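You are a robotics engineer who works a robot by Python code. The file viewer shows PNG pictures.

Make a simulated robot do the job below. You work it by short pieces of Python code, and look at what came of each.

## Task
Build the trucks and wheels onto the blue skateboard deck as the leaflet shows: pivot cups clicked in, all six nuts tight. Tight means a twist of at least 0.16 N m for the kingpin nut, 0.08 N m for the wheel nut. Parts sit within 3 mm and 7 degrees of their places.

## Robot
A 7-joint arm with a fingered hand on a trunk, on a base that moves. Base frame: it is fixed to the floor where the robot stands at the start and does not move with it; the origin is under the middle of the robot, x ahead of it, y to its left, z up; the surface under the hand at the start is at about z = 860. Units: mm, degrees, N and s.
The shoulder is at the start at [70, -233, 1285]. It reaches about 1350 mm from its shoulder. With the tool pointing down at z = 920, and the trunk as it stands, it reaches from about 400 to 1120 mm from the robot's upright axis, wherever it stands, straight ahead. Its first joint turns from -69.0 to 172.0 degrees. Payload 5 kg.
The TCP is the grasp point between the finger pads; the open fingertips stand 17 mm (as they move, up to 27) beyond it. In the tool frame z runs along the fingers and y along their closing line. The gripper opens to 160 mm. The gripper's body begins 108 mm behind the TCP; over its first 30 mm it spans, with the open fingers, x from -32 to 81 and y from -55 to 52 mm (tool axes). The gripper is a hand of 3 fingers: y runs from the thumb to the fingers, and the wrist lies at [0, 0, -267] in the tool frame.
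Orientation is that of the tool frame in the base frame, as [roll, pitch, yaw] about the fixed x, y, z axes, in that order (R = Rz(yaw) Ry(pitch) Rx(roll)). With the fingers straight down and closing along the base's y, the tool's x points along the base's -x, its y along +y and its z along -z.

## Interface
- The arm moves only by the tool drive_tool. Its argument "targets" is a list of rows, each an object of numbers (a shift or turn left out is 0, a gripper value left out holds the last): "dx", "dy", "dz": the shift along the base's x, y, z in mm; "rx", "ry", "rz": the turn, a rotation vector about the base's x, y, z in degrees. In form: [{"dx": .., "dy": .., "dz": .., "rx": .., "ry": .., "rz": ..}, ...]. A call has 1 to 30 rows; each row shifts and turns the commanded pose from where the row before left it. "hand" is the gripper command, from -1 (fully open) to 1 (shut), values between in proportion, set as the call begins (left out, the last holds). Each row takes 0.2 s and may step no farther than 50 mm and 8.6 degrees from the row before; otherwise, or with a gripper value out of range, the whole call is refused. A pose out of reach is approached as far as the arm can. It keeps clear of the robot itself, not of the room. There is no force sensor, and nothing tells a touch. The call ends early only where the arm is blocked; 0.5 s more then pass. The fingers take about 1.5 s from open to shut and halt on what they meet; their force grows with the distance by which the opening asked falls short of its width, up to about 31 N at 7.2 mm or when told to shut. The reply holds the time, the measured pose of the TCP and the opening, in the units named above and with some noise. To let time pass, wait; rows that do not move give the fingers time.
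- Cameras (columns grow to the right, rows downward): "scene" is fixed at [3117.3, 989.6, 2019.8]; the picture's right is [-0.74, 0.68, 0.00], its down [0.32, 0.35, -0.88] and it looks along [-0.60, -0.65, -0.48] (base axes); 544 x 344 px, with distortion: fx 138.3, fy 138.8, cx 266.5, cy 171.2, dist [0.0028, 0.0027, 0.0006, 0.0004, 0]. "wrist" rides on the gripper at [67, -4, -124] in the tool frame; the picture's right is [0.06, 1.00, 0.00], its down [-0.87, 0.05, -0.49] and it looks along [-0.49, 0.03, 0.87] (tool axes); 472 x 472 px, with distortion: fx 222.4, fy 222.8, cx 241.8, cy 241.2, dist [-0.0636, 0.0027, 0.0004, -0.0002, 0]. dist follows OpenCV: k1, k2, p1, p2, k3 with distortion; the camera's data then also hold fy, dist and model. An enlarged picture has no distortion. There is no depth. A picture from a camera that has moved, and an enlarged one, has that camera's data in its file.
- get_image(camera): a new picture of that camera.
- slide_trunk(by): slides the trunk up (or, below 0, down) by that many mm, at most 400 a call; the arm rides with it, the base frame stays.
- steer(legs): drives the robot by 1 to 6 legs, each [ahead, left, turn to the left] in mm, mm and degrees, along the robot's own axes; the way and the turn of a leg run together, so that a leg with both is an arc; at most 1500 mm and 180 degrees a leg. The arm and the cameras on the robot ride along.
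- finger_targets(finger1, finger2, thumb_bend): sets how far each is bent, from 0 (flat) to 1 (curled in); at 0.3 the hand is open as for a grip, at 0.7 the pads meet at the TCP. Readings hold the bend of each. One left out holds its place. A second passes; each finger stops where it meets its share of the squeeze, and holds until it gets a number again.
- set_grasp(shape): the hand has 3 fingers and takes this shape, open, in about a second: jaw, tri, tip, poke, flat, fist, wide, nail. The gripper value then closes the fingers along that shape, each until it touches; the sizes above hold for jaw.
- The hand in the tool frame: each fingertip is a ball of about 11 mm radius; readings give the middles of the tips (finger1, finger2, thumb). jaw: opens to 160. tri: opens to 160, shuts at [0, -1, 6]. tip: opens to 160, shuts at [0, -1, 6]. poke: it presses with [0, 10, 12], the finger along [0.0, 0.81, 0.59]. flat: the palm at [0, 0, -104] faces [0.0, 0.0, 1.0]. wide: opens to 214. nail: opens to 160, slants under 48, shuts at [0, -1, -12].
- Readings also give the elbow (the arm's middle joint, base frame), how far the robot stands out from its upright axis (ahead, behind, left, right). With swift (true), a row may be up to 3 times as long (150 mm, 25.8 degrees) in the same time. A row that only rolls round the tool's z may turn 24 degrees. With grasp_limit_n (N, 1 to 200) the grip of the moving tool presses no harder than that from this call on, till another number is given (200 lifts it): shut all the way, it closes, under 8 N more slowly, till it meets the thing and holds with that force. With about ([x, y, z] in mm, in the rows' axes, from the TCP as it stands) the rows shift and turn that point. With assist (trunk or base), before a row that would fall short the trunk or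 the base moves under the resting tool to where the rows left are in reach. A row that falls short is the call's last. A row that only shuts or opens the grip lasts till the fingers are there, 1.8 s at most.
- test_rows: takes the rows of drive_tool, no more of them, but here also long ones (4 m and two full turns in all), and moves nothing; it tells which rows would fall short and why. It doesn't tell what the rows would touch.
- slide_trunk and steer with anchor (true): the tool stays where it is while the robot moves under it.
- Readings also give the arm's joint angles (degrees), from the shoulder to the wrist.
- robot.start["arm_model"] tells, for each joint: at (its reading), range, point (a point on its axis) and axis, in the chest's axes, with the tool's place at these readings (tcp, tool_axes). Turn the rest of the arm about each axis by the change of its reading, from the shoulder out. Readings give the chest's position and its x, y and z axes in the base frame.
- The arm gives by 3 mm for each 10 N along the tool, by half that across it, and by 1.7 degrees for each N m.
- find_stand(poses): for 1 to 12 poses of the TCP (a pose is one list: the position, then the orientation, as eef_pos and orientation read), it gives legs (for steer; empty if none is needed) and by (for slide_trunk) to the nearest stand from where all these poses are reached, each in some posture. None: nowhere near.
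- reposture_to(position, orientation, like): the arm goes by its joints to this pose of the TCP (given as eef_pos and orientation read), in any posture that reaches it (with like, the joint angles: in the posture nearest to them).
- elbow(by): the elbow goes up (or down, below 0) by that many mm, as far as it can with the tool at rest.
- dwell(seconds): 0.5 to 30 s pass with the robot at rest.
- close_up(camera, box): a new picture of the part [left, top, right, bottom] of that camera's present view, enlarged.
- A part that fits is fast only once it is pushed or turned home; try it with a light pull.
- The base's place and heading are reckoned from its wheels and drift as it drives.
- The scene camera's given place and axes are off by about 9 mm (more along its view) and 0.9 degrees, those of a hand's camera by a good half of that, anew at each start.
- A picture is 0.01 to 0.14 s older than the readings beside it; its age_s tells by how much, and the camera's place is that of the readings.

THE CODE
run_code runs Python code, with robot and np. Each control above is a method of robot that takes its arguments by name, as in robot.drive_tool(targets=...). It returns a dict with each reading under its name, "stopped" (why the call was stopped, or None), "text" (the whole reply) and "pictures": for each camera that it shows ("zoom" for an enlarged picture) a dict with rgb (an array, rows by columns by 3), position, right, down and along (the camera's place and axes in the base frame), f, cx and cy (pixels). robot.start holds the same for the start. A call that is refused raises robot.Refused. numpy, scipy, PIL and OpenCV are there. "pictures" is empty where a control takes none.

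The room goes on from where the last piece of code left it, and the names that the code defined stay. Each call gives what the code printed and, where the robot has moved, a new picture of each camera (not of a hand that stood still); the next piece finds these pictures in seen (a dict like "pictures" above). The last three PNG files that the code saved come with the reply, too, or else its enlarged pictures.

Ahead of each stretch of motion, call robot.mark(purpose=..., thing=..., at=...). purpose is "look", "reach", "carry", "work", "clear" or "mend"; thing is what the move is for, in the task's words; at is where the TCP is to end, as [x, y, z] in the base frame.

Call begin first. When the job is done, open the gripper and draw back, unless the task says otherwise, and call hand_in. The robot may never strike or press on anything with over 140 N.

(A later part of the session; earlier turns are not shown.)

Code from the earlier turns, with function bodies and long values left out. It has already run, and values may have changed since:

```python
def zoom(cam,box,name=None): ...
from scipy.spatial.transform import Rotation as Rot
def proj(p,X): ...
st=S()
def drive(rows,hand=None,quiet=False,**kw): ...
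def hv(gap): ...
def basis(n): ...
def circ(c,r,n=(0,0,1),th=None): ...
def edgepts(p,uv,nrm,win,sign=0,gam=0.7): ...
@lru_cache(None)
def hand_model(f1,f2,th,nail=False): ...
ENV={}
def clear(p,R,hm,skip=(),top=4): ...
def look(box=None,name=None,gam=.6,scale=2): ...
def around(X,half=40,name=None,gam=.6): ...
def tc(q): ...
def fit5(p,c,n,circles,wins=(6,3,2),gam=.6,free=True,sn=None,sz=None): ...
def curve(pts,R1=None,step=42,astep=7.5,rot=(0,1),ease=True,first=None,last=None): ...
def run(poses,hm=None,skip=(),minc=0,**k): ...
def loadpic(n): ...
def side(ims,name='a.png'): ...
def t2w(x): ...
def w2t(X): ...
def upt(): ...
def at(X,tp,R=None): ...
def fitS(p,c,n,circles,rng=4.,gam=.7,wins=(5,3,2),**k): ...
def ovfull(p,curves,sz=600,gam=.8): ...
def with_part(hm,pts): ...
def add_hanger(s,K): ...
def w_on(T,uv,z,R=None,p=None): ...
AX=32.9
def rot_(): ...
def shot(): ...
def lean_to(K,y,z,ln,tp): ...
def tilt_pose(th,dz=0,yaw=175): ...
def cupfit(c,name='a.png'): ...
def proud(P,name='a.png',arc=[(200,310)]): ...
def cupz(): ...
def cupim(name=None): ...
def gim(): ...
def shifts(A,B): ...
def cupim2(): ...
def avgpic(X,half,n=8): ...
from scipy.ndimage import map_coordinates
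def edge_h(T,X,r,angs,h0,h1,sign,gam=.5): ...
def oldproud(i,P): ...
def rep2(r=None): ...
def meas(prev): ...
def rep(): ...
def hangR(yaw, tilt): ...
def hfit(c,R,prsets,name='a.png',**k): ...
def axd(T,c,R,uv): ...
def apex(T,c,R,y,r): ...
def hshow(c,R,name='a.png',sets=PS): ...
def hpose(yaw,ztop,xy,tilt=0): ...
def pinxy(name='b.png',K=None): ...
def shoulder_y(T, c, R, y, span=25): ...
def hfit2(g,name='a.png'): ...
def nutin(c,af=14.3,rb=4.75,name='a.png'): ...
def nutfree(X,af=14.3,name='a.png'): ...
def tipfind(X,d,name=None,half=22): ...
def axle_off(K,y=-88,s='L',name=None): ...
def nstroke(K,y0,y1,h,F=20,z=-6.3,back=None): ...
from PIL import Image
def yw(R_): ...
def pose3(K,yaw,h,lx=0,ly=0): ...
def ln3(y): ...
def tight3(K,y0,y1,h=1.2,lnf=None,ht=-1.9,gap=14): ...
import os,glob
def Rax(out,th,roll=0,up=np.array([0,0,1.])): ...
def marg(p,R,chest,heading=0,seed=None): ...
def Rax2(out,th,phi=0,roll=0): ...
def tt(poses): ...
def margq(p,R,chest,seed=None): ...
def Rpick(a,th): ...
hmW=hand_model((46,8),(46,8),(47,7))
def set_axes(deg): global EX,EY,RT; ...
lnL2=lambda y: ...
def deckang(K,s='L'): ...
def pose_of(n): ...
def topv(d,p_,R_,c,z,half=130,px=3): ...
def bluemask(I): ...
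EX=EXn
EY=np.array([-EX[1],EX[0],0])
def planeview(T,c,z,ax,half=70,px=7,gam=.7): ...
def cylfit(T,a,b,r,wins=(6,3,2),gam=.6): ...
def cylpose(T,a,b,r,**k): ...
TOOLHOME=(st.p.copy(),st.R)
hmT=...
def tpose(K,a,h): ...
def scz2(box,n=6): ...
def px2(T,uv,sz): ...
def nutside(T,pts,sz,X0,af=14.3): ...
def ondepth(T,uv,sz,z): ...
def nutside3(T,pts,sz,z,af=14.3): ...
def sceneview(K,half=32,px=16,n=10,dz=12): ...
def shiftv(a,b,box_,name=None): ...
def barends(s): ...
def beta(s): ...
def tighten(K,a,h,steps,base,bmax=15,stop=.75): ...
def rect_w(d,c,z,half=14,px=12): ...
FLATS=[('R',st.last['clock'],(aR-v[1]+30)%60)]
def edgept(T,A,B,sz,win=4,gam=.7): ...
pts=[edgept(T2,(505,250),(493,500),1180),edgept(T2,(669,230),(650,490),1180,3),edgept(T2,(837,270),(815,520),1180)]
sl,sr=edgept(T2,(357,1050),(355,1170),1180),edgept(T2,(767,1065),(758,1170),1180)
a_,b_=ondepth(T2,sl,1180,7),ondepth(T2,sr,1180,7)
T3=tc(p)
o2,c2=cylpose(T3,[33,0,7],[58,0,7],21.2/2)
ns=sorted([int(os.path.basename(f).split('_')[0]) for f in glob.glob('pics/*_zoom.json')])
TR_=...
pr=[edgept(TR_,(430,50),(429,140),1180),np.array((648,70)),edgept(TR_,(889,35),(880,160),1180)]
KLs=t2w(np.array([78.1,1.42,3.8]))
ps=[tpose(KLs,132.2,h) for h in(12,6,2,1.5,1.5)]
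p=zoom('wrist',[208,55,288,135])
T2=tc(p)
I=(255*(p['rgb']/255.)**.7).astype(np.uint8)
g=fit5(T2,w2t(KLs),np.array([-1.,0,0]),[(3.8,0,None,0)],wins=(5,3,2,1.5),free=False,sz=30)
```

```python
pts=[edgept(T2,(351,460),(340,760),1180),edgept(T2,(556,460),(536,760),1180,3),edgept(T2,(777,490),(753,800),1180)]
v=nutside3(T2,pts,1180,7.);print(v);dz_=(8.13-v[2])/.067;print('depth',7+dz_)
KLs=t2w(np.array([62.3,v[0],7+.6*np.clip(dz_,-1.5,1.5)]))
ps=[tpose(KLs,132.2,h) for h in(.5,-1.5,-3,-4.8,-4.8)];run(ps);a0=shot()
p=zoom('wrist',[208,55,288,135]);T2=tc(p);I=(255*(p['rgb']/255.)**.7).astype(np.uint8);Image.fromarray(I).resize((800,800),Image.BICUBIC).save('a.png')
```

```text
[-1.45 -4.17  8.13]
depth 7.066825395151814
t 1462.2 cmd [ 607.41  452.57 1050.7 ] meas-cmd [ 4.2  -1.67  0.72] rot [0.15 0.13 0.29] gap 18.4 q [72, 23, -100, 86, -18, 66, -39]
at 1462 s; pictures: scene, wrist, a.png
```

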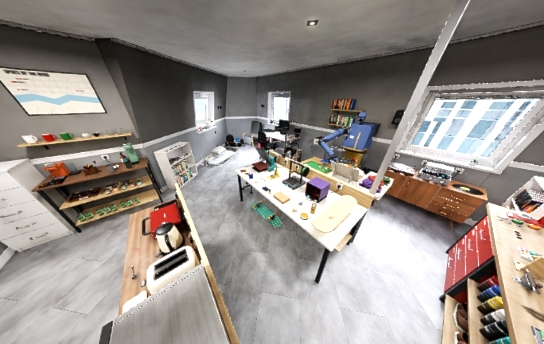

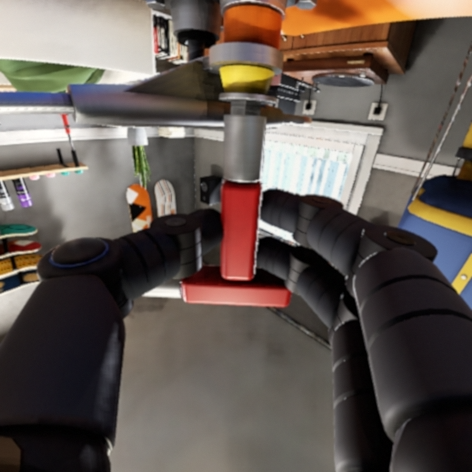

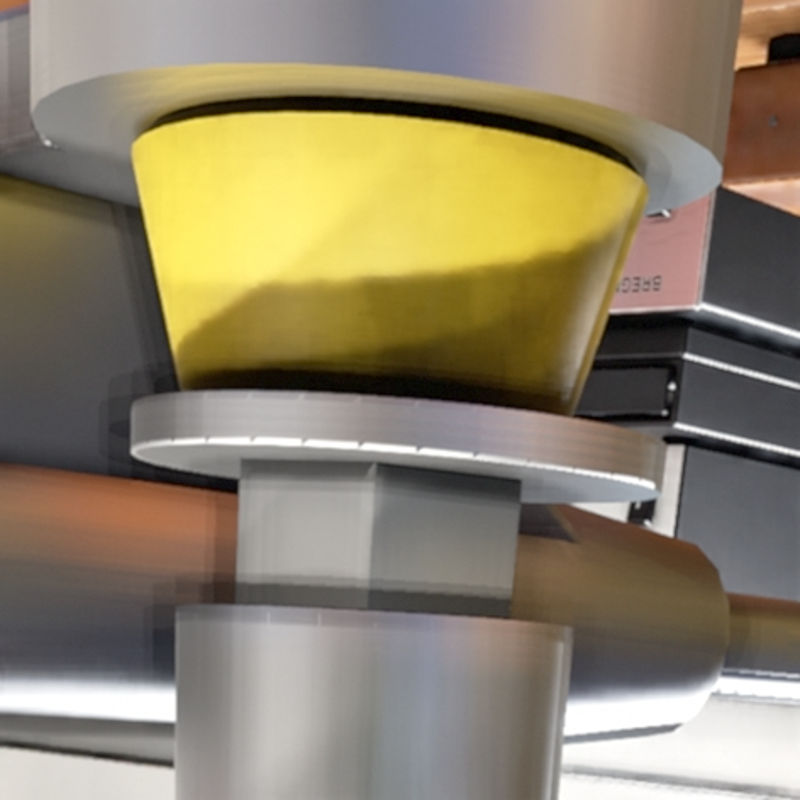

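```python
run([tpose(KLs,132.2,h) for h in(-7,-9.2)])
aL,s=tighten(KLs,132.2,-9.2,[8,8,8,7,7,6],.3,12.6,.8)
ovfull(s['T'],[],700).save('a.png')
```

```text
t 1462.9 cmd [ 607.41  452.57 1046.3 ] meas-cmd [ 2.64 -1.78  1.9 ] rot [0.13 0.2  0.31] gap 18.4 q [72, 23, -101, 86, -18, 66, -40] 
a 124.2 lag 0.38 twist 7.8 [-0.16  0.1   0.68] [-0.3 -1.9 -1.7] [[14.8, 17.7, 5.0], [-15.6, 18.0, 5.0], [0.0, -20.2, 5.0]] 1463.7
a 116.2 lag 0.56 twist 13.2 [-0.01  0.16  0.86] [ 0.8 -0.4 -3.5] [[14.9, 16.8, 5.3], [-14.4, 16.5, 4.4], [-0.3, -22.4, 5.8]] 1464.5
at 1464 s; pictures: scene, wrist, a.png
```

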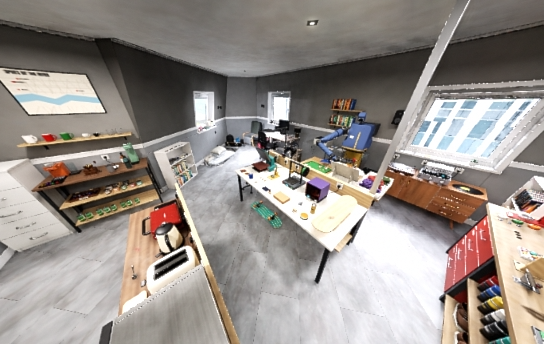

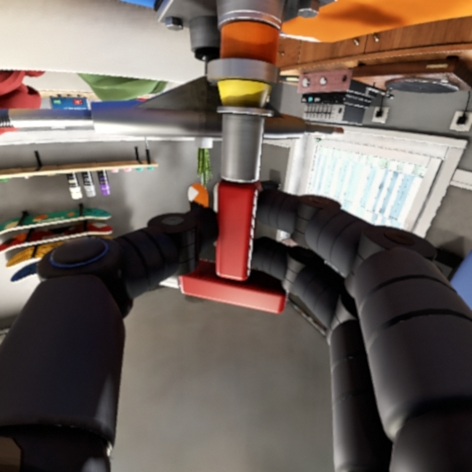

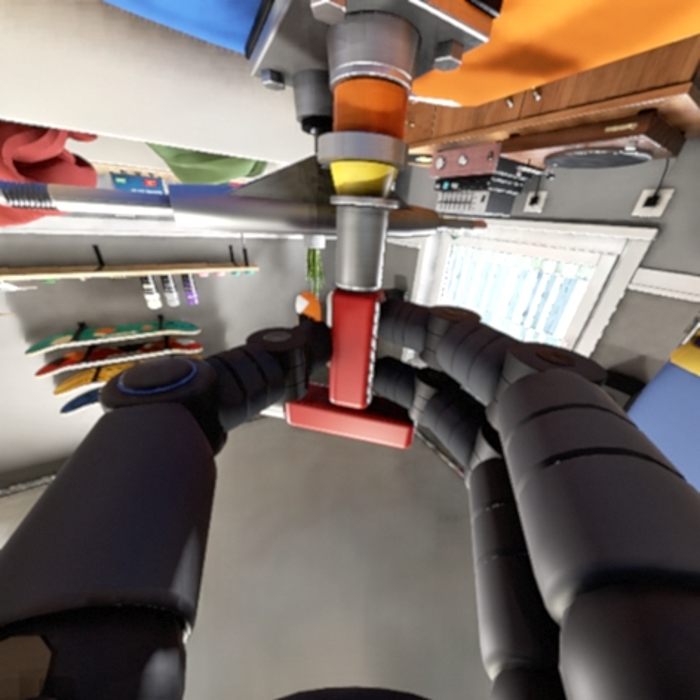

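```python
aL,s=tighten(KLs,aL,-9.2,[5,5,5],.3,16.,.85)
p=zoom('wrist',[208,55,288,135]);T2=tc(p);I=(255*(p['rgb']/255.)**.7).astype(np.uint8);side([ovfull(s['T'],[],700),Image.fromarray(I).resize((700,700),Image.BICUBIC)])
```

```text
a 111.2 lag 0.47 twist 15.0 [-0.22  0.47  0.77] [ 0.1 -1.3 -3.4] [[14.8, 16.1, 3.7], [-14.4, 16.5, 4.4], [-0.3, -22.4, 5.8]] 1465.1
a 106.2 lag 0.59 twist 16.9 [-0.13  0.26  0.89] [ 0.1 -3.  -3.4] [[15.4, 17.3, 3.2], [-14.4, 16.5, 4.4], [-0.3, -22.4, 5.8]] 1465.7
at 1466 s; pictures: scene, wrist, a.png
```

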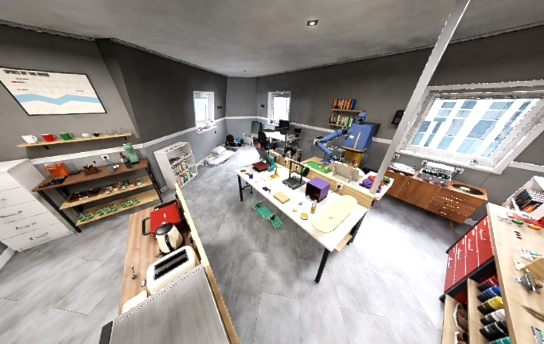

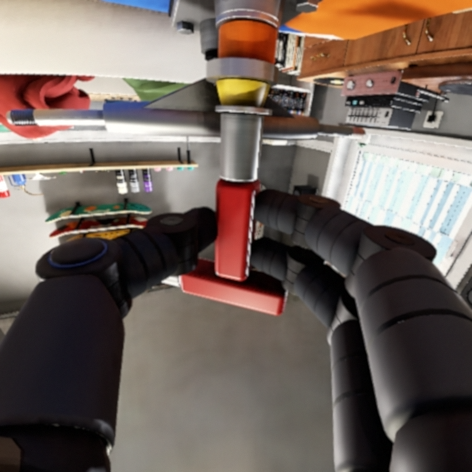

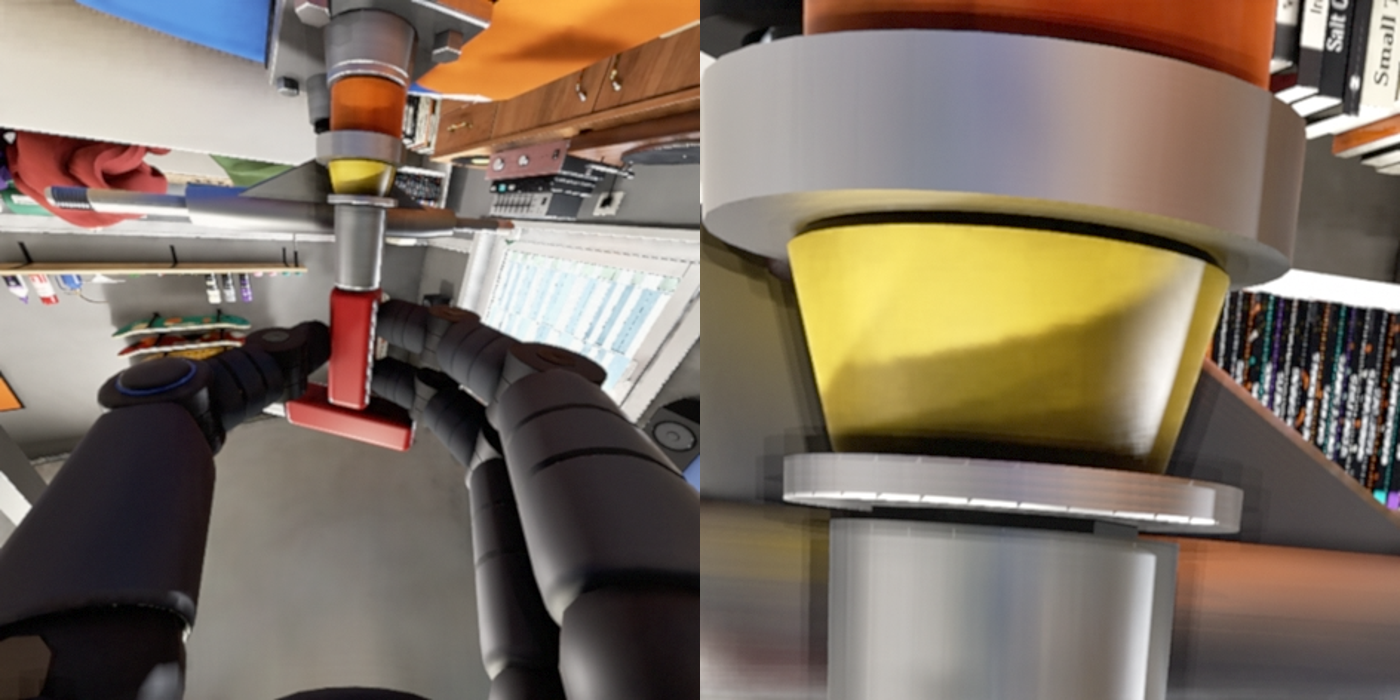

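```python
aL,s=tighten(KLs,aL,-9.2,[-8,-8.4],.3,99,9)
q=around(KLs+41.2*EY+[0,0,-42],30);Image.fromarray((255*(q['rgb']/255.)**.6).astype(np.uint8)).rotate(180).resize((900,900),Image.BICUBIC).save('b.png')
robot.mark(purpose='clear',thing='kingpin nut',at=list(map(float,tpose(KLs,aL,20)[0])))
ps=[tpose(KLs,aL,h) for h in(-6,-1,7,16,22,22)];run(ps);s=shot();print(beta(s))
p=zoom('wrist',[203,20,293,110]);T2=tc(p);I=(255*(p['rgb']/255.)**.7).astype(np.uint8);Image.fromarray(I).resize((1180,1180),Image.BICUBIC).save('a.png')
```

```text
a 114.2 lag -0.24 twist 11.3 [-0.07  0.26  0.06] [-0.6 -2.8 -3.7] [[15.3, 16.7, 5.5], [-15.1, 17.1, 5.0], [0.0, -21.1, 5.2]] 1466.3
a 122.6 lag -0.21 twist 6.4 [-0.2  -0.19  0.09] [-0.2 -1.4 -5.1] [[15.3, 17.5, 6.1], [-14.7, 18.9, 5.9], [-0.4, -18.8, 4.4]] 1467.1
t 1468.5 cmd [ 606.38  452.   1077.5 ] meas-cmd [ 3.71 -1.9   1.33] rot [ 0.15  0.13 -0.02] gap 18.4 q [69, 29, -94, 95, -16, 54, -35] 
5.15370626588632
at 1469 s; pictures: scene, wrist, b.png, a.png
```

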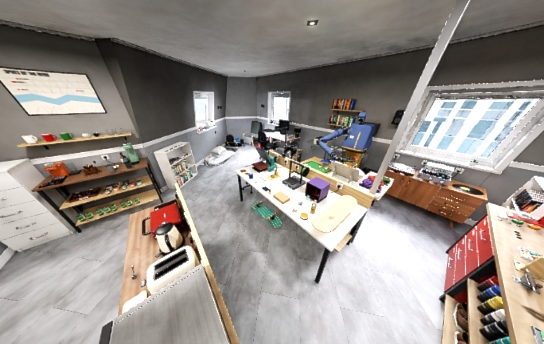

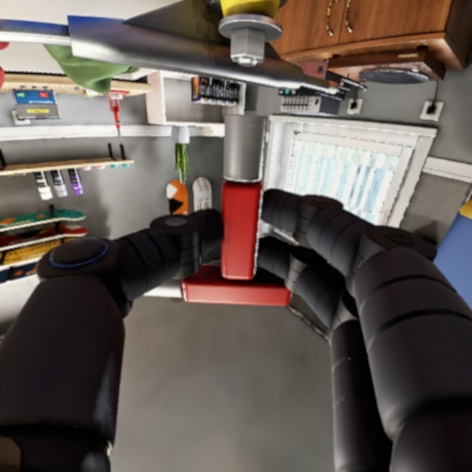

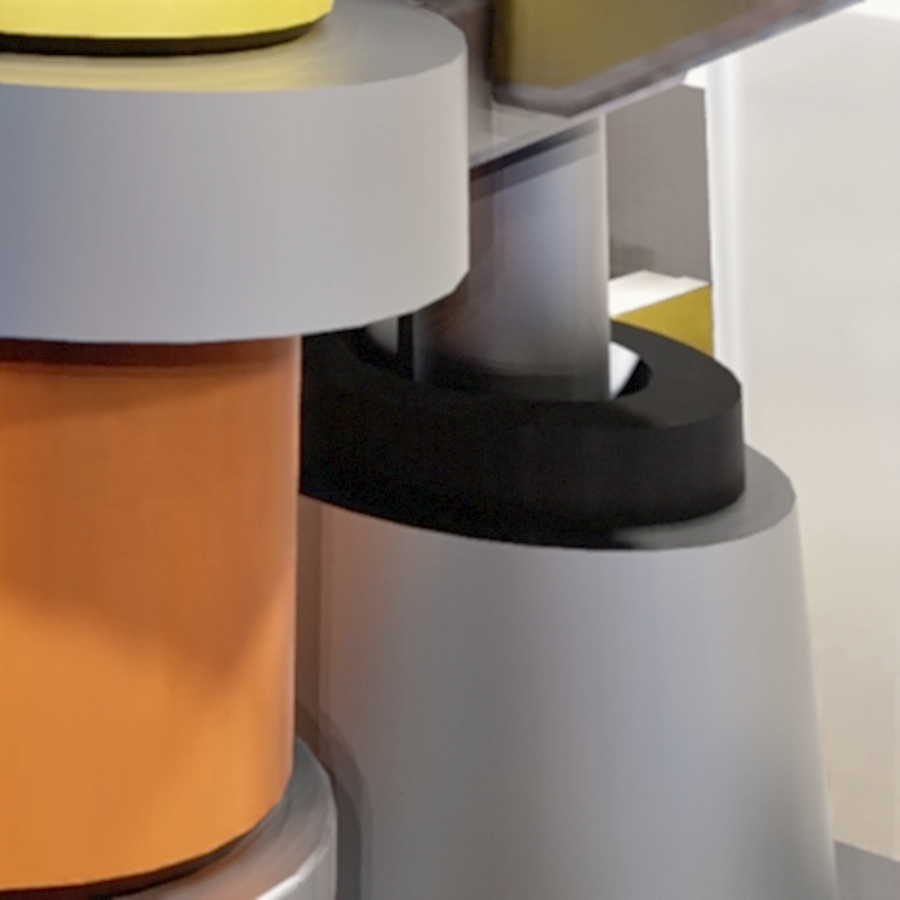

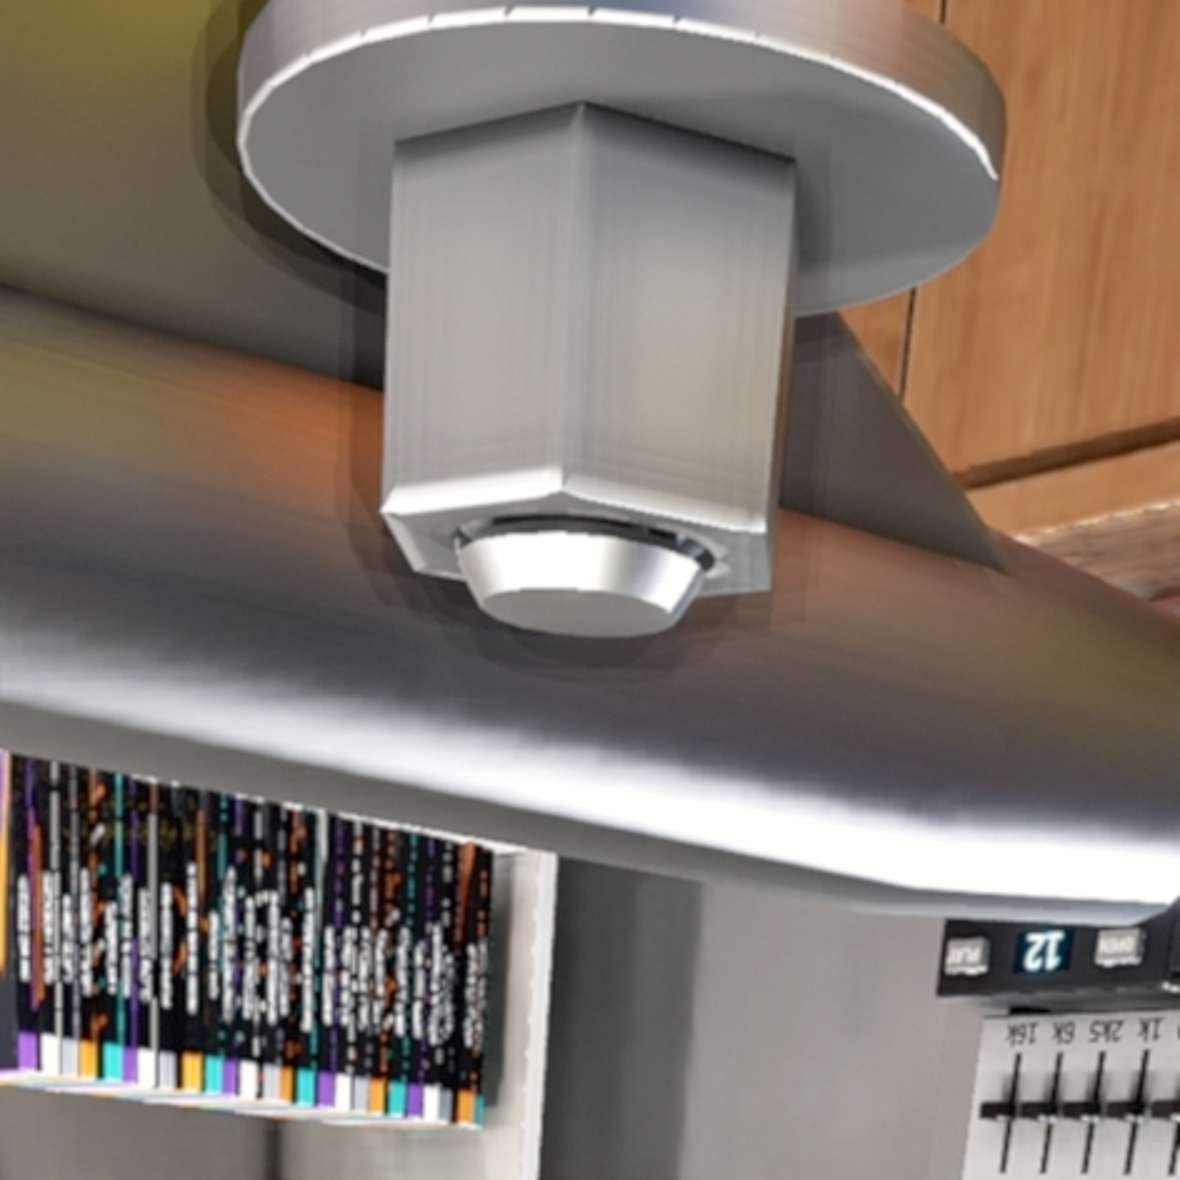

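```python
pts=[edgept(T2,(394,170),(384,480),1180),edgept(T2,(584,130),(562,450),1180,3),edgept(T2,(794,180),(767,500),1180,3)]
v=nutside3(T2,pts,1180,7.);FLATS.append(('L',st.last['clock'],(aL-v[1]+30)%60));print(v,FLATS)
H0,HR=TOOLHOME
robot.mark(purpose='carry',thing='T-tool',at=list(map(float,H0)))
ps=curve([st.p+[12,-20,25],[720,200,1105],[805,-40,1010],H0+[0,0,40],H0+[0,0,4.5],H0+[0,0,1.5]],HR,step=48,astep=8.2,rot=(.08,.85),first=12,last=4)
run(ps+[ps[-1]],hmT,['toolstem','toolbar','floor'],minc=3)
```

```text
[-1.88 -7.22  8.17] [('R', 1456.1, np.float64(40.69034688623107)), ('L', 1459, 46.2), ('L', 1468.5, np.float64(39.8200933987373))]
clear [(5.8, 'bench', 'part', 21), (20.2, 'peg1', 'part', 21), (24.0, 'kingL', 'part', 0)] 23
t 1473.5 cmd [821.9  -93.31 886.5 ] meas-cmd [ 1.5  -2.04  0.04] rot [0.16 0.39 0.01] gap 18.4 q [91, 42, -114, 86, -67, 2, 14]
at 1473 s; pictures: scene, wrist
```

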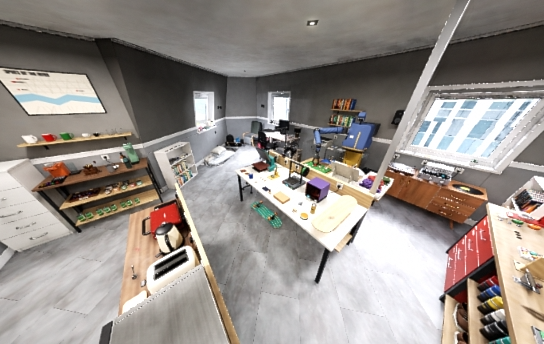

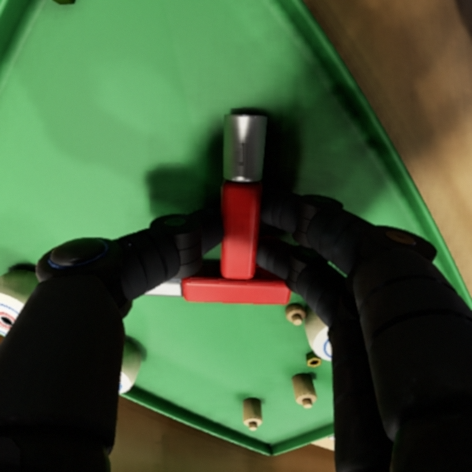

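```python
robot.mark(purpose='clear',thing='T-tool',at=list(map(float,st.p+[0,0,75])))
drive([dict(dz=-1)],hand=hv(45),quiet=True);print(st.last['fingertips'])
drive([dict(dz=8),dict(dz=22),dict(dz=30),dict(dz=16)],hand=hv(72),quiet=True)
def base(legs):
    b0=np.array(st.last['robot x, y, heading']);look();m0=st.m.copy();r=robot.steer(legs=legs);st.last=r;b1=np.array(r['robot x, y, heading']);Q=Rot.from_euler('z',b1[2]-b0[2],degrees=True)
    st.p=Q.apply(st.p-np.r_[b0[:2],0])+np.r_[b1[:2],0];st.R=Q*st.R;st.log.append((st.p.copy(),st.R,r));look();print('base',b0,'->',b1,r['stopped'] or '','cmd',st.p,'meas-cmd',st.m-st.p,rot_(),'t',r['clock']);return r
robot.mark(purpose='reach',thing='wheel',at=[975,-200,890])
base([[130,0,0]])
p=zoom('wrist',[0,0,472,472]);Image.fromarray(p['rgb']).resize((944,944)).save('a.png')
```

```text
[[15.3, 21.7, 7.0], [-15.7, 22.6, 6.5], [0.3, -22.1, 4.2]]
base [ -2.9 251.2   0.2] -> [130.4 251.2  -0.6]  cmd [ 950.31 -104.79  961.5 ] meas-cmd [ 6.5   7.05 -1.06] [0.1  0.34 0.65] t 1477.7
at 1478 s; pictures: scene, wrist, a.png
```

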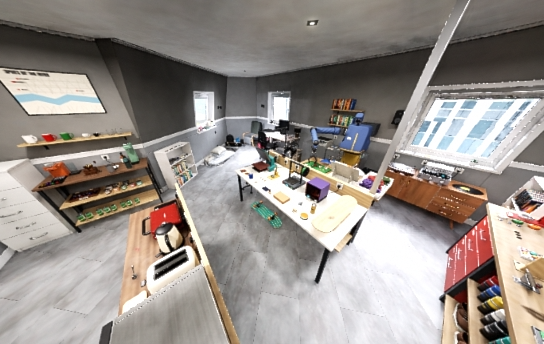

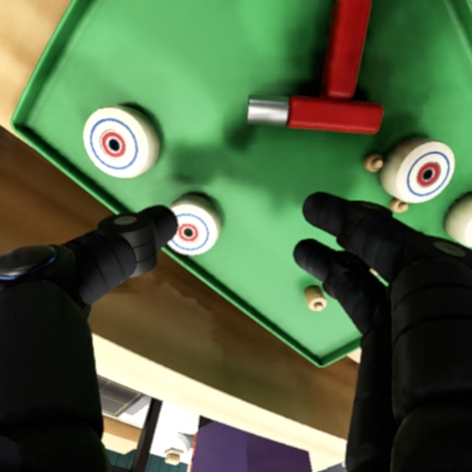

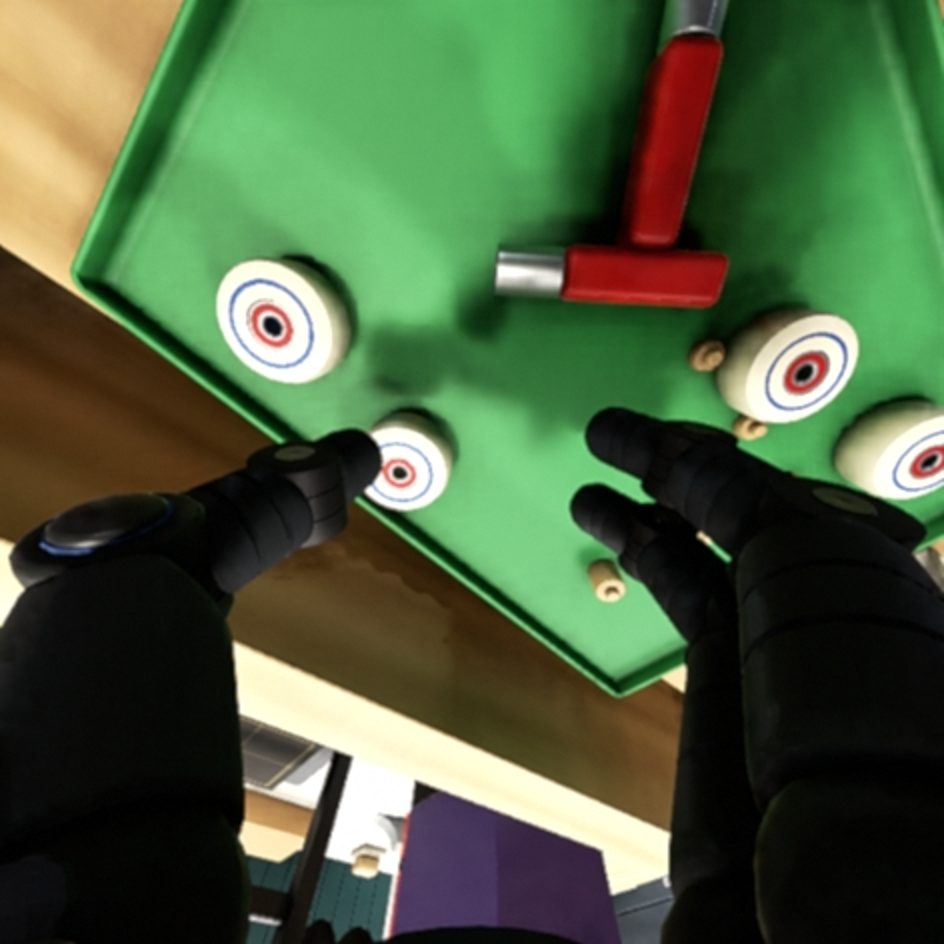

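```python
def base(legs):
    look();bias=st.m-st.p;rb=st.mR*st.R.inv();b0=st.last['robot x, y, heading'];r=robot.steer(legs=legs);st.last=r;look()
    st.p=st.m-np.r_[.5*(bias[:2]+[2.5,-1.8]),st.m[2]-st.p[2]];dz=(rb.inv()*st.mR*st.R.inv()).as_rotvec()[2];st.R=Rot.from_rotvec([0,0,dz])*st.R;st.log.append((st.p.copy(),st.R,r))
    print('base',b0,'->',r['robot x, y, heading'],r['stopped'] or '','cmd',st.p,'meas-cmd',st.m-st.p,rot_(),'t',r['clock']);return r
st.p=st.p+[4,9,0];st.R=Rot.from_euler('z',.7,degrees=True)*st.R;look()
WH={}
for w in 'ACD':
    X=np.r_[ENV['wheel'+w][1],901.];q=around(X,45);T=tc(q)
    g=fitS(T,w2t(X),upt(),[(4.5,0,None,0),(11.,0,None,0)],free=False,rng=8,sz=.001);WH[w]=w_on(T,proj(T,g['c']),901.);print(w,WH[w],X,g['res'])
X=WH['A'];q=around(X-[0,0,15],45);TA=tc(q)
def rings(T,c,n,lst): return [proj(T,circ(c+h*n,r,n,np.linspace(0,2*np.pi,90))) for r,h in lst]
ovfull(TA,rings(TA,w2t(X),upt(),[(4.5,0),(11,0),(18,0),(27,-5),(27,-28)]),1000,.6).save('a.png')
X=WH['C'];q=around(X-[0,0,15],48);TC=tc(q);ovfull(TC,rings(TC,w2t(X),upt(),[(4.5,0),(11,0),(18,0),(27,-5),(27,-28)]),1000,.6).save('b.png')
```

```text
A [847.34  16.17 901.  ] [849.2  20.6 901. ] 0.92212655234025
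C [ 973.34 -198.77  901.  ] [ 975.32 -200.53  901.  ] 0.2725639479637146
D [1005.93 -116.25  901.  ] [1007.84 -116.43  901.  ] 0.27259506586979326
at 1478 s; pictures: a.png, b.png
```

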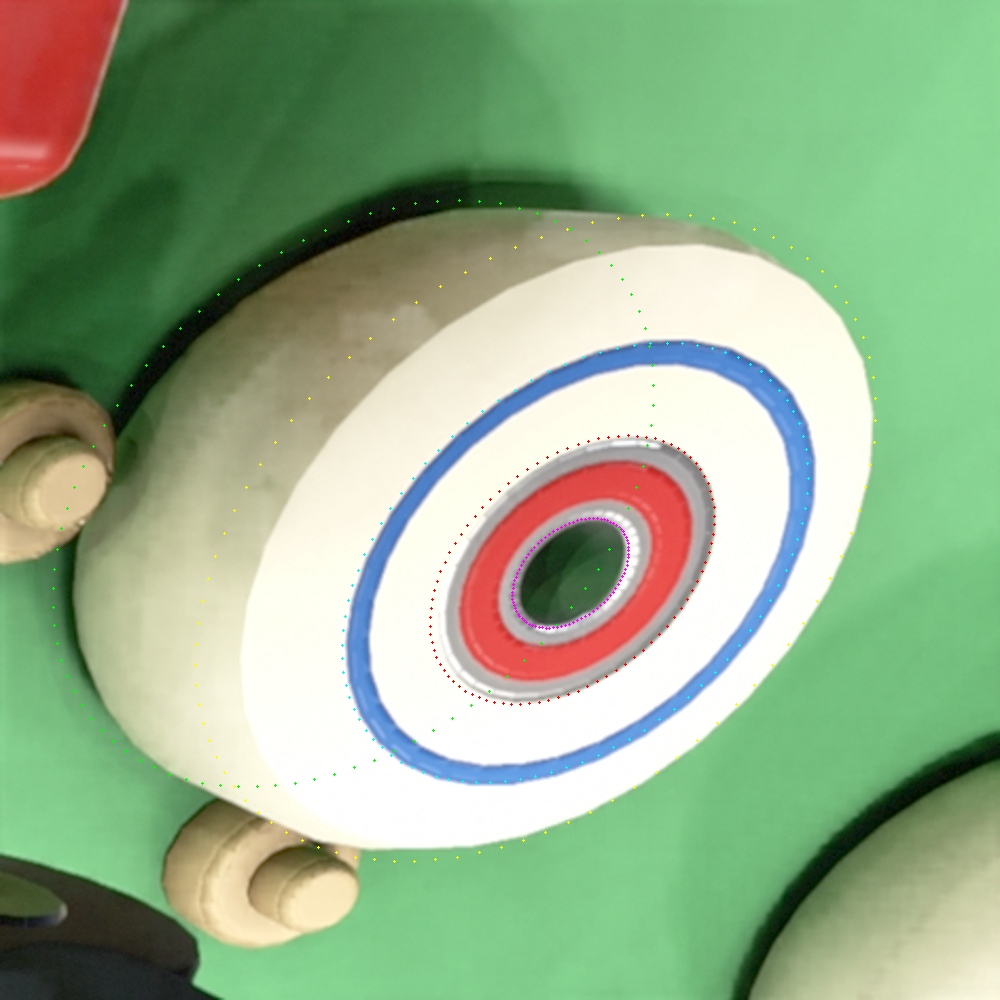

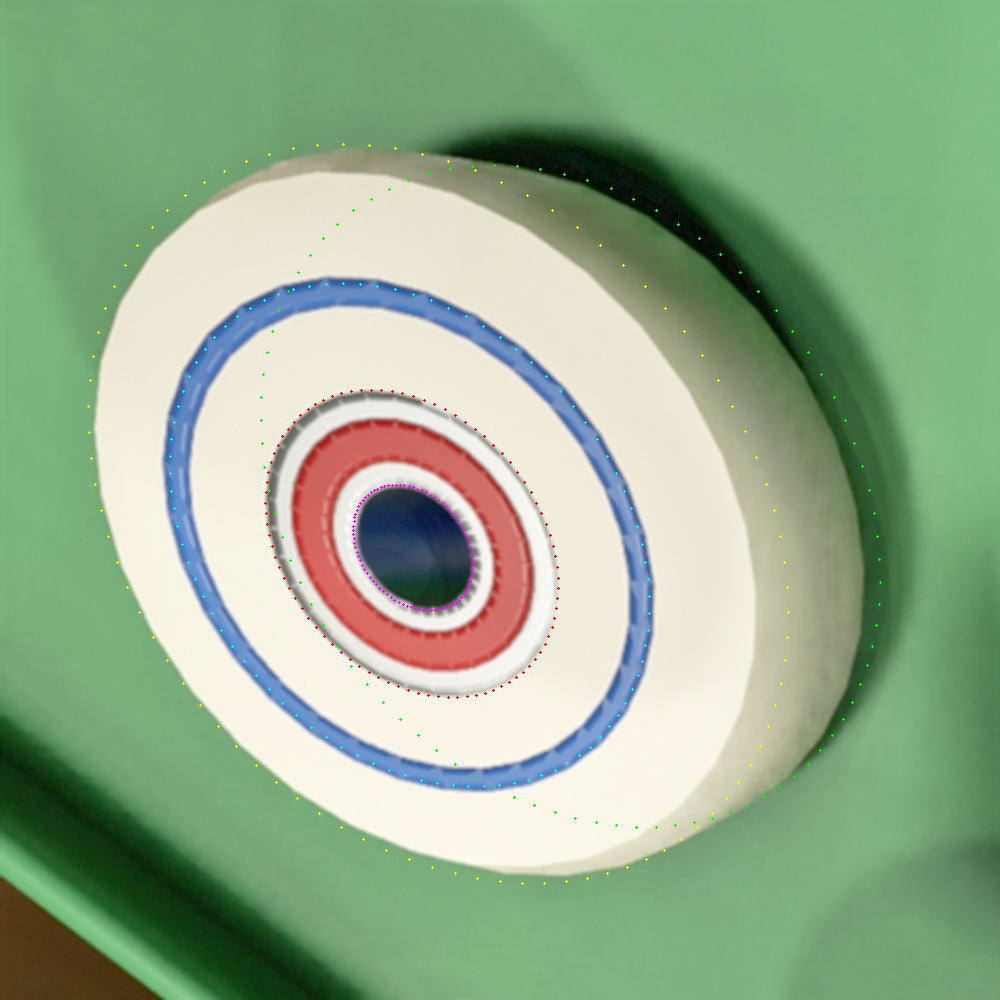

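```python
def wheelmodel(T,c,n,free=False,rng=4,circles=None,sz=30,arc=None):
    return fitS(T,c,n,circles or [(18.,0,arc,0),(16.4,0,arc,0),(9.,0,arc,0)],free=free,rng=rng,sz=sz,wins=(3,2,1.5))
g0=fitS(TC,w2t(WH['C']),upt(),[(4.5,0,None,0),(11,0,None,0)],free=False,rng=2,sz=.001)
def radii(T,c,n,rmax=28):
    rs=np.arange(3,rmax,.05);G=(T['rgb']/255.)**.7;pr=[]
    for r in rs:
        uv=proj(T,circ(c,r,n,np.linspace(0,2*np.pi,120,endpoint=False)));pr.append([np.median(map_coordinates(G[:,:,k],[uv[:,1],uv[:,0]],order=1,mode='nearest')) for k in range(3)])
    d=np.linalg.norm(np.gradient(np.array(pr),axis=0),axis=1);from scipy.signal import find_peaks;pk=find_peaks(d,height=.012,distance=6)[0];return [(round(rs[i],2),round(d[i],3)) for i in pk]
print(radii(TC,g0['c'],upt()))
VC=(TC,g0['c'],st.p.copy(),st.R)
tpW=np.array([0,-.5,5.8]);TH=38.
def wpick(X,a,z): R_=Rpick(a,TH);return (at(np.r_[X[:2],z],tpW,R_),R_)
P1=wpick(WH['C'],25,886.5+38);ps=curve([P1[0]+[-3,8,14],P1[0]],P1[1],step=30,astep=8,first=10,last=8)
run(ps+[ps[-1]],hmW,['floor'],minc=2);print(st.last['fingertips'])
q=around(WH['C'],60);T=tc(q);g=wheelmodel(T,w2t(WH['C']),upt(),rng=5);print(t2w(g['c']),g['res']);ovfull(T,g['curves'],900,.7).save('a.png')
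```

```text
[(np.float64(4.45), np.float64(0.099)), (np.float64(4.75), np.float64(0.064)), (np.float64(6.05), np.float64(0.128)), (np.float64(6.55), np.float64(0.036)), (np.float64(8.6), np.float64(0.035)), (np.float64(9.1), np.float64(0.131)), (np.float64(10.5), np.float64(0.084)), (np.float64(10.95), np.float64(0.095)), (np.float64(16.55), np.float64(0.132)), (np.float64(17.0), np.float64(0.034)), (np.float64(17.8), np.float64(0.022)), (np.float64(18.45), np.float64(0.127)), (np.float64(23.1), np.float64(0.019)), (np.float64(24.95), np.float64(0.081)), (np.float64(25.25), np.float64(0.039))]
clear [(15.4, 'wheelC', 'f12', 5), (30.5, 'wheelD', 'f22', 5), (40.2, 'wallF', 'th2', 5)] 7
t 1479.7 cmd [ 969.89 -199.83  929.07] meas-cmd [ 1.53 -4.45  0.27] rot [0.26 0.33 0.05] gap 71.4 q [85, 69, -109, 102, -29, -9, 1] 
[[14.9, 45.6, 6.7], [-14.9, 45.8, 6.4], [0.1, -48.6, 5.2]]
[ 970.06 -199.34  900.41] 0.5184127987495947
at 1480 s; pictures: scene, wrist, a.png
```

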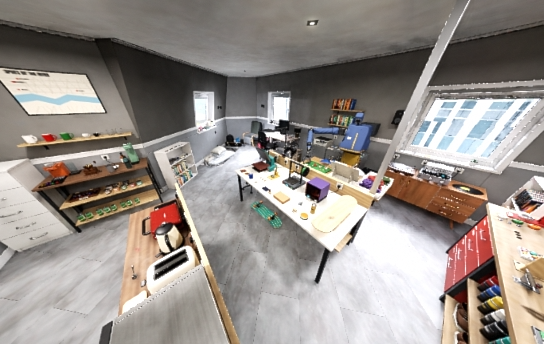

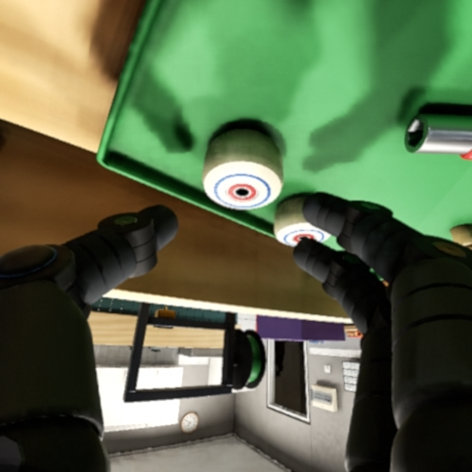

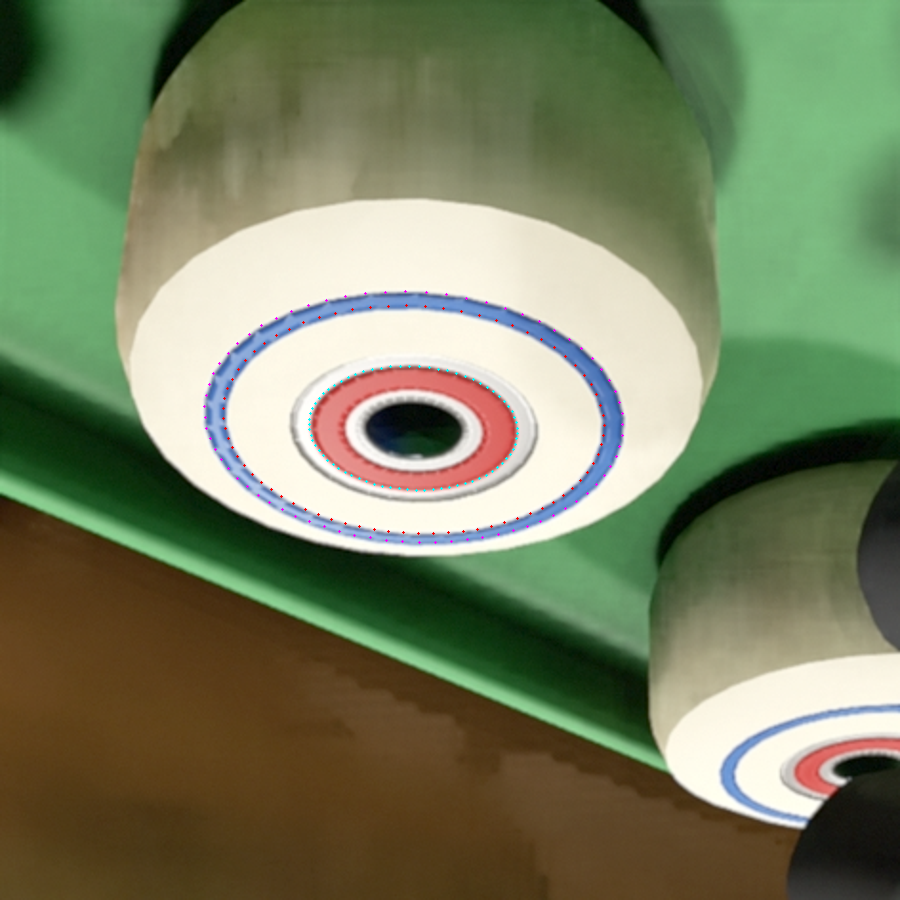

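```python
def wray(T,c,p_,R_): o=np.array(T['position']);d=c-o;return R_.apply(o)+p_,R_.apply(d/np.linalg.norm(d))
def tri2(rs):
    A=np.zeros((3,3));b=np.zeros(3)
    for o,d in rs: M=np.eye(3)-np.outer(d,d);A+=M;b+=M@o
    X=np.linalg.solve(A,b);return X,[round(float(np.linalg.norm(np.cross(X-o,d))),2) for o,d in rs]
WC=[(18.45,0,None,0),(16.55,0,None,0),(9.1,0,None,0),(6.05,0,None,0)]
g1=wheelmodel(VC[0],VC[1],VC[3].inv().apply([0,0,1.]),circles=WC,rng=1);q=around(WH['C']-[0,0,12],55);T=tc(q);g=wheelmodel(T,g['c'],upt(),circles=WC,rng=1)
print(VC[3].apply(g1['c'])+VC[2],t2w(g['c']),g1['res'],g['res'],tri2([wray(VC[0],g1['c'],VC[2],VC[3]),wray(T,g['c'],st.p,st.R)]))
o_,c_=cylpose(T,g['c']-9*upt(),g['c']-22*upt(),27);print(np.round(o_-g['c'],2))
gf=wheelmodel(T,g['c'],upt(),circles=WC,rng=1,free=True);print(gf['n'],upt(),t2w(gf['c']))
ovfull(T,rings(T,g['c'],upt(),[(24.95,0),(27,-5),(27,-27),(25,-32)])+c_,1000,.6).save('a.png')
```

```text
[ 973.46 -199.    900.6 ] [ 972.18 -198.28  898.82] 0.18898823813860122 0.4301896626860863 (array([ 973.12, -198.77,  899.15]), [1.06, 1.06])
[[ 5.35 -0.09  7.24]
 [ 9.37 -0.12 12.35]
 [13.4  -0.15 17.45]]
[-0.61  0.   -0.79] [-0.62  0.   -0.79] [ 972.52 -198.1   898.55]
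at 1480 s; pictures: a.png
```

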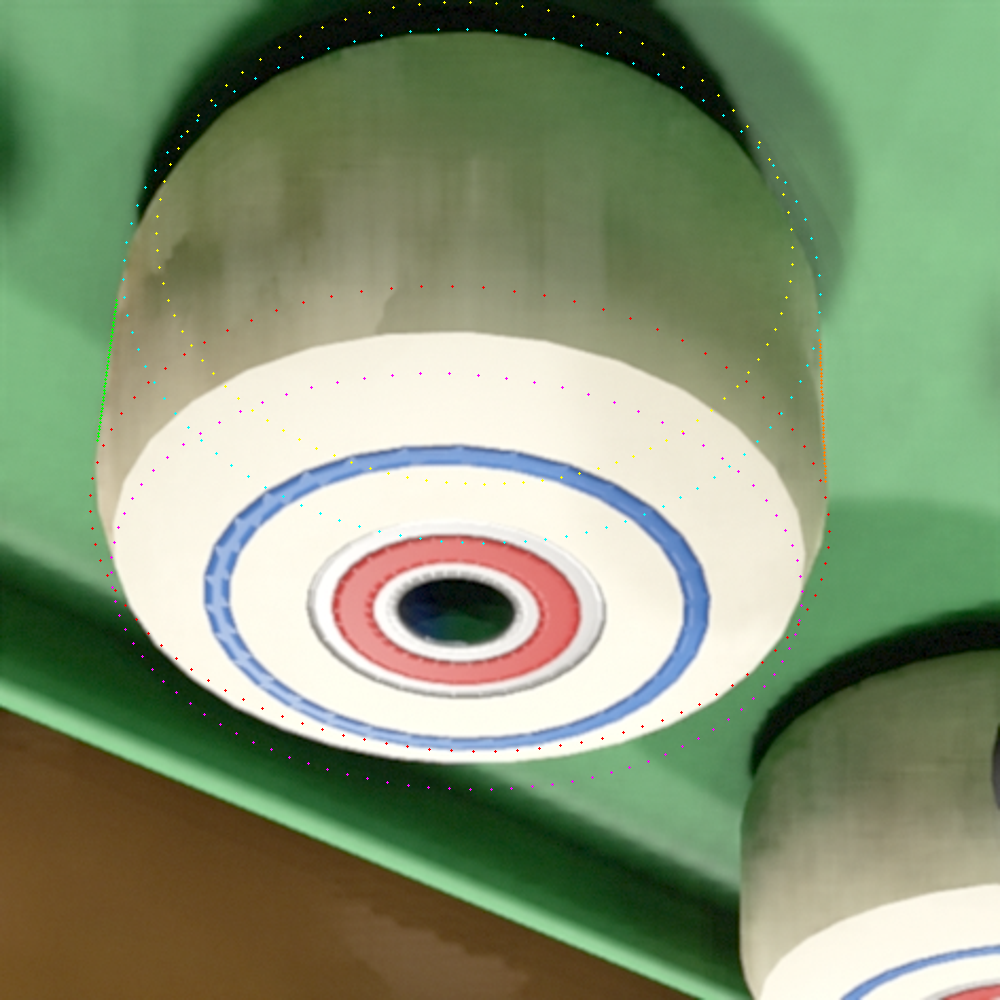

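```python
TH=36.;WH['C']=np.array([972.4,-198.3,898.8])
def pickwheel(X,a,F=22):
    z=X[2]-32+19.4;ps=[wpick(X,a,z+d) for d in(26,14,6,2,0,0)];run(ps,hmW,['floor','bench']+[n for n in ENV if n.startswith('wheel') and np.linalg.norm(ENV[n][1]-X[:2])<15],minc=0)
    drive([dict(dz=0)],hand=1,grasp_limit_n=F,quiet=True);print(st.last['fingertips'],st.last['clock'])
    drive([dict(dz=6),dict(dz=14)],quiet=True);look();print(st.last['fingertips']);return inhand(w2t(X+[0,0,20]),upt())
def inhand(c,n,name='a.png'):
    q=around(t2w(c-12*n),62);T=tc(q);g=wheelmodel(T,c,n,circles=WC,rng=3);gf=wheelmodel(T,g['c'],n,circles=WC,rng=.5,free=True);c,n2=gf['c'],gf['n']
    print('wheel top in tool',c,'axis',n2,'tilt to tool %.1f'%np.degrees(np.arccos(-n2[2])),'res %.2f'%gf['res'],'fixed-axis',g['c'],'%.2f'%g['res'])
    ovfull(T,rings(T,c,n2,[(25.3,-2.5),(27,-6),(27,-26)])+gf['curves'],900,.6).save(name);return c,n2,T
wc,wn,Tw=pickwheel(WH['C'],25)
```

```text
clear [(16.8, 'wheelD', 'f22', 2), (18.6, 'toolbar', 'f11', 4), (19.3, 'wallR', 'th1', 4)] 6
t 1481.3 cmd [ 969.1  -199.29  890.89] meas-cmd [ 3.39 -2.47  2.81] rot [0.5  0.59 0.1 ] gap 71.4 q [82, 67, -109, 99, -29, -9, 1] 
[[15.0, 36.1, 4.3], [-15.0, 32.5, 6.1], [-0.4, -32.5, 4.3]] 1483.2
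[[15.2, 35.7, 5.3], [-14.4, 33.2, 7.2], [-0.1, -32.9, 3.6]]
wheel top in tool [-5.56  3.03 -3.45] axis [-0.59  0.02 -0.81] tilt to tool 36.3 res 0.47 fixed-axis [-4.47  2.62 -5.06] 1.15
at 1484 s; pictures: scene, wrist, a.png
```

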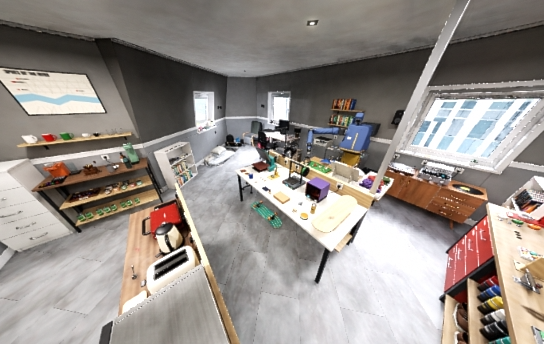

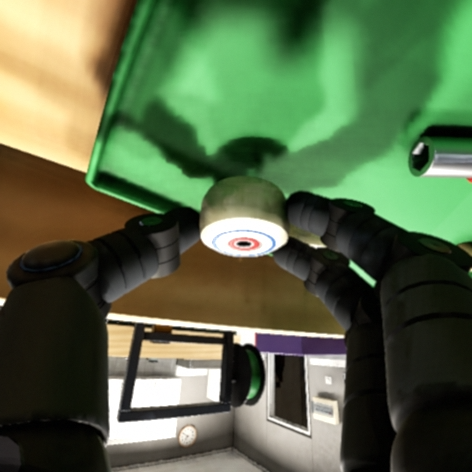

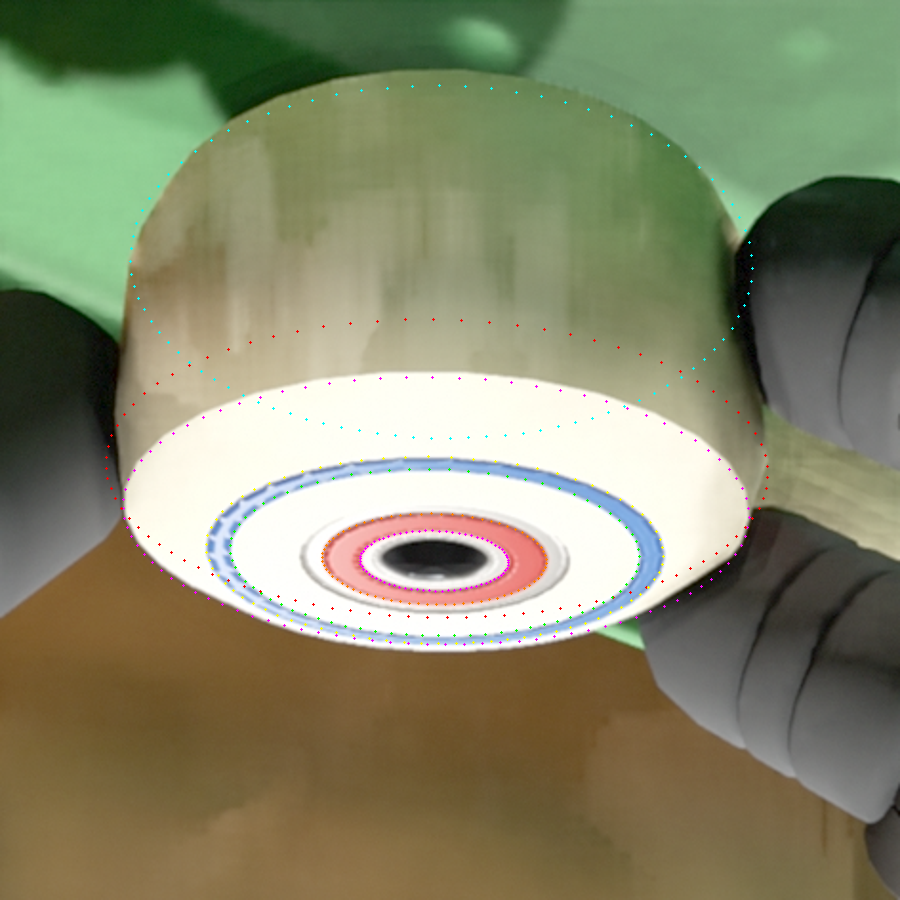

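```python
def align(R,v,w):
    a=R.apply(v);a=a/np.linalg.norm(a);k=np.cross(a,w);s=np.linalg.norm(k)
    return R if s<1e-9 else Rot.from_rotvec(k/s*np.arctan2(s,a@w))*R
class AXE: pass
def newend(K,s,far,z=-4.5):
    e=AXE();e.out=EX*(1 if far else -1);e.A=K+AX*EY*(1 if s=='L' else -1)+[0,0,z];e.s=s;e.far=far;return e
def wpose(e,phi,gap,c=None,n=None):
    """wheel's inner face gap mm outside the axle tip"""
    c=wc if c is None else c;n=wn if n is None else n
    R_=align(Rax2(e.out,TH,phi),n,e.out);return (at(e.A+e.out*(111.5+gap),c-32*n,R_),R_)
def wheelhm(c,n):
    a,b,_=basis(n);return with_part(hand_model((36,6),(33,6),(33,4)),[(*(c-n*h+15*(np.cos(t)*a+np.sin(t)*b)),12) for h in(12,20) for t in np.linspace(0,2*np.pi,10,endpoint=False)])
hmWW=wheelhm(wc,wn);del ENV['wheelC']
KR=np.array([587.,93.5,996.8]);add_hanger('R',KR);eRF=newend(KR,'R',True)
P1=wpose(eRF,40,22);print(P1[0],clear(*wpose(eRF,40,-46),hmWW,['haxleR','hmidR'],3))
robot.mark(purpose='carry',thing='wheel',at=list(map(float,wpose(eRF,40,-46)[0])))
ps=curve([st.p+[-10,8,45],[850,-70,1010],P1[0]+[22,-8,6],P1[0]],P1[1],step=45,astep=8.2,rot=(.05,.92),first=12,last=6)
run(ps+[ps[-1]],hmWW,['floor'],minc=5)
p=zoom('wrist',[110,0,380,280]);T=tc(p);ovfull(T,[proj(T,np.array([w2t(eRF.A+eRF.out*s) for s in(111.5,65,0,-65,-111.5)]))],1100,.7).save('a.png')
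```

```text
[744.77  50.44 992.3 ] [(17.7, 'deck', 'th1'), (18.4, 'tailR0', 'th1'), (27.8, 'hbodyR', 'part')]
clear [(24.4, 'haxleR', 'part', 14), (27.5, 'wheelD', 'f22', 0), (28.3, 'bench', 'part', 0)] 16
t 1488.4 cmd [744.77  50.44 992.3 ] meas-cmd [ 2.62 -1.35 -2.1 ] rot [0.29 0.41 0.08] gap 45.4 q [98, 29, -135, 83, -72, 74, 19]
at 1488 s; pictures: scene, wrist, a.png
```

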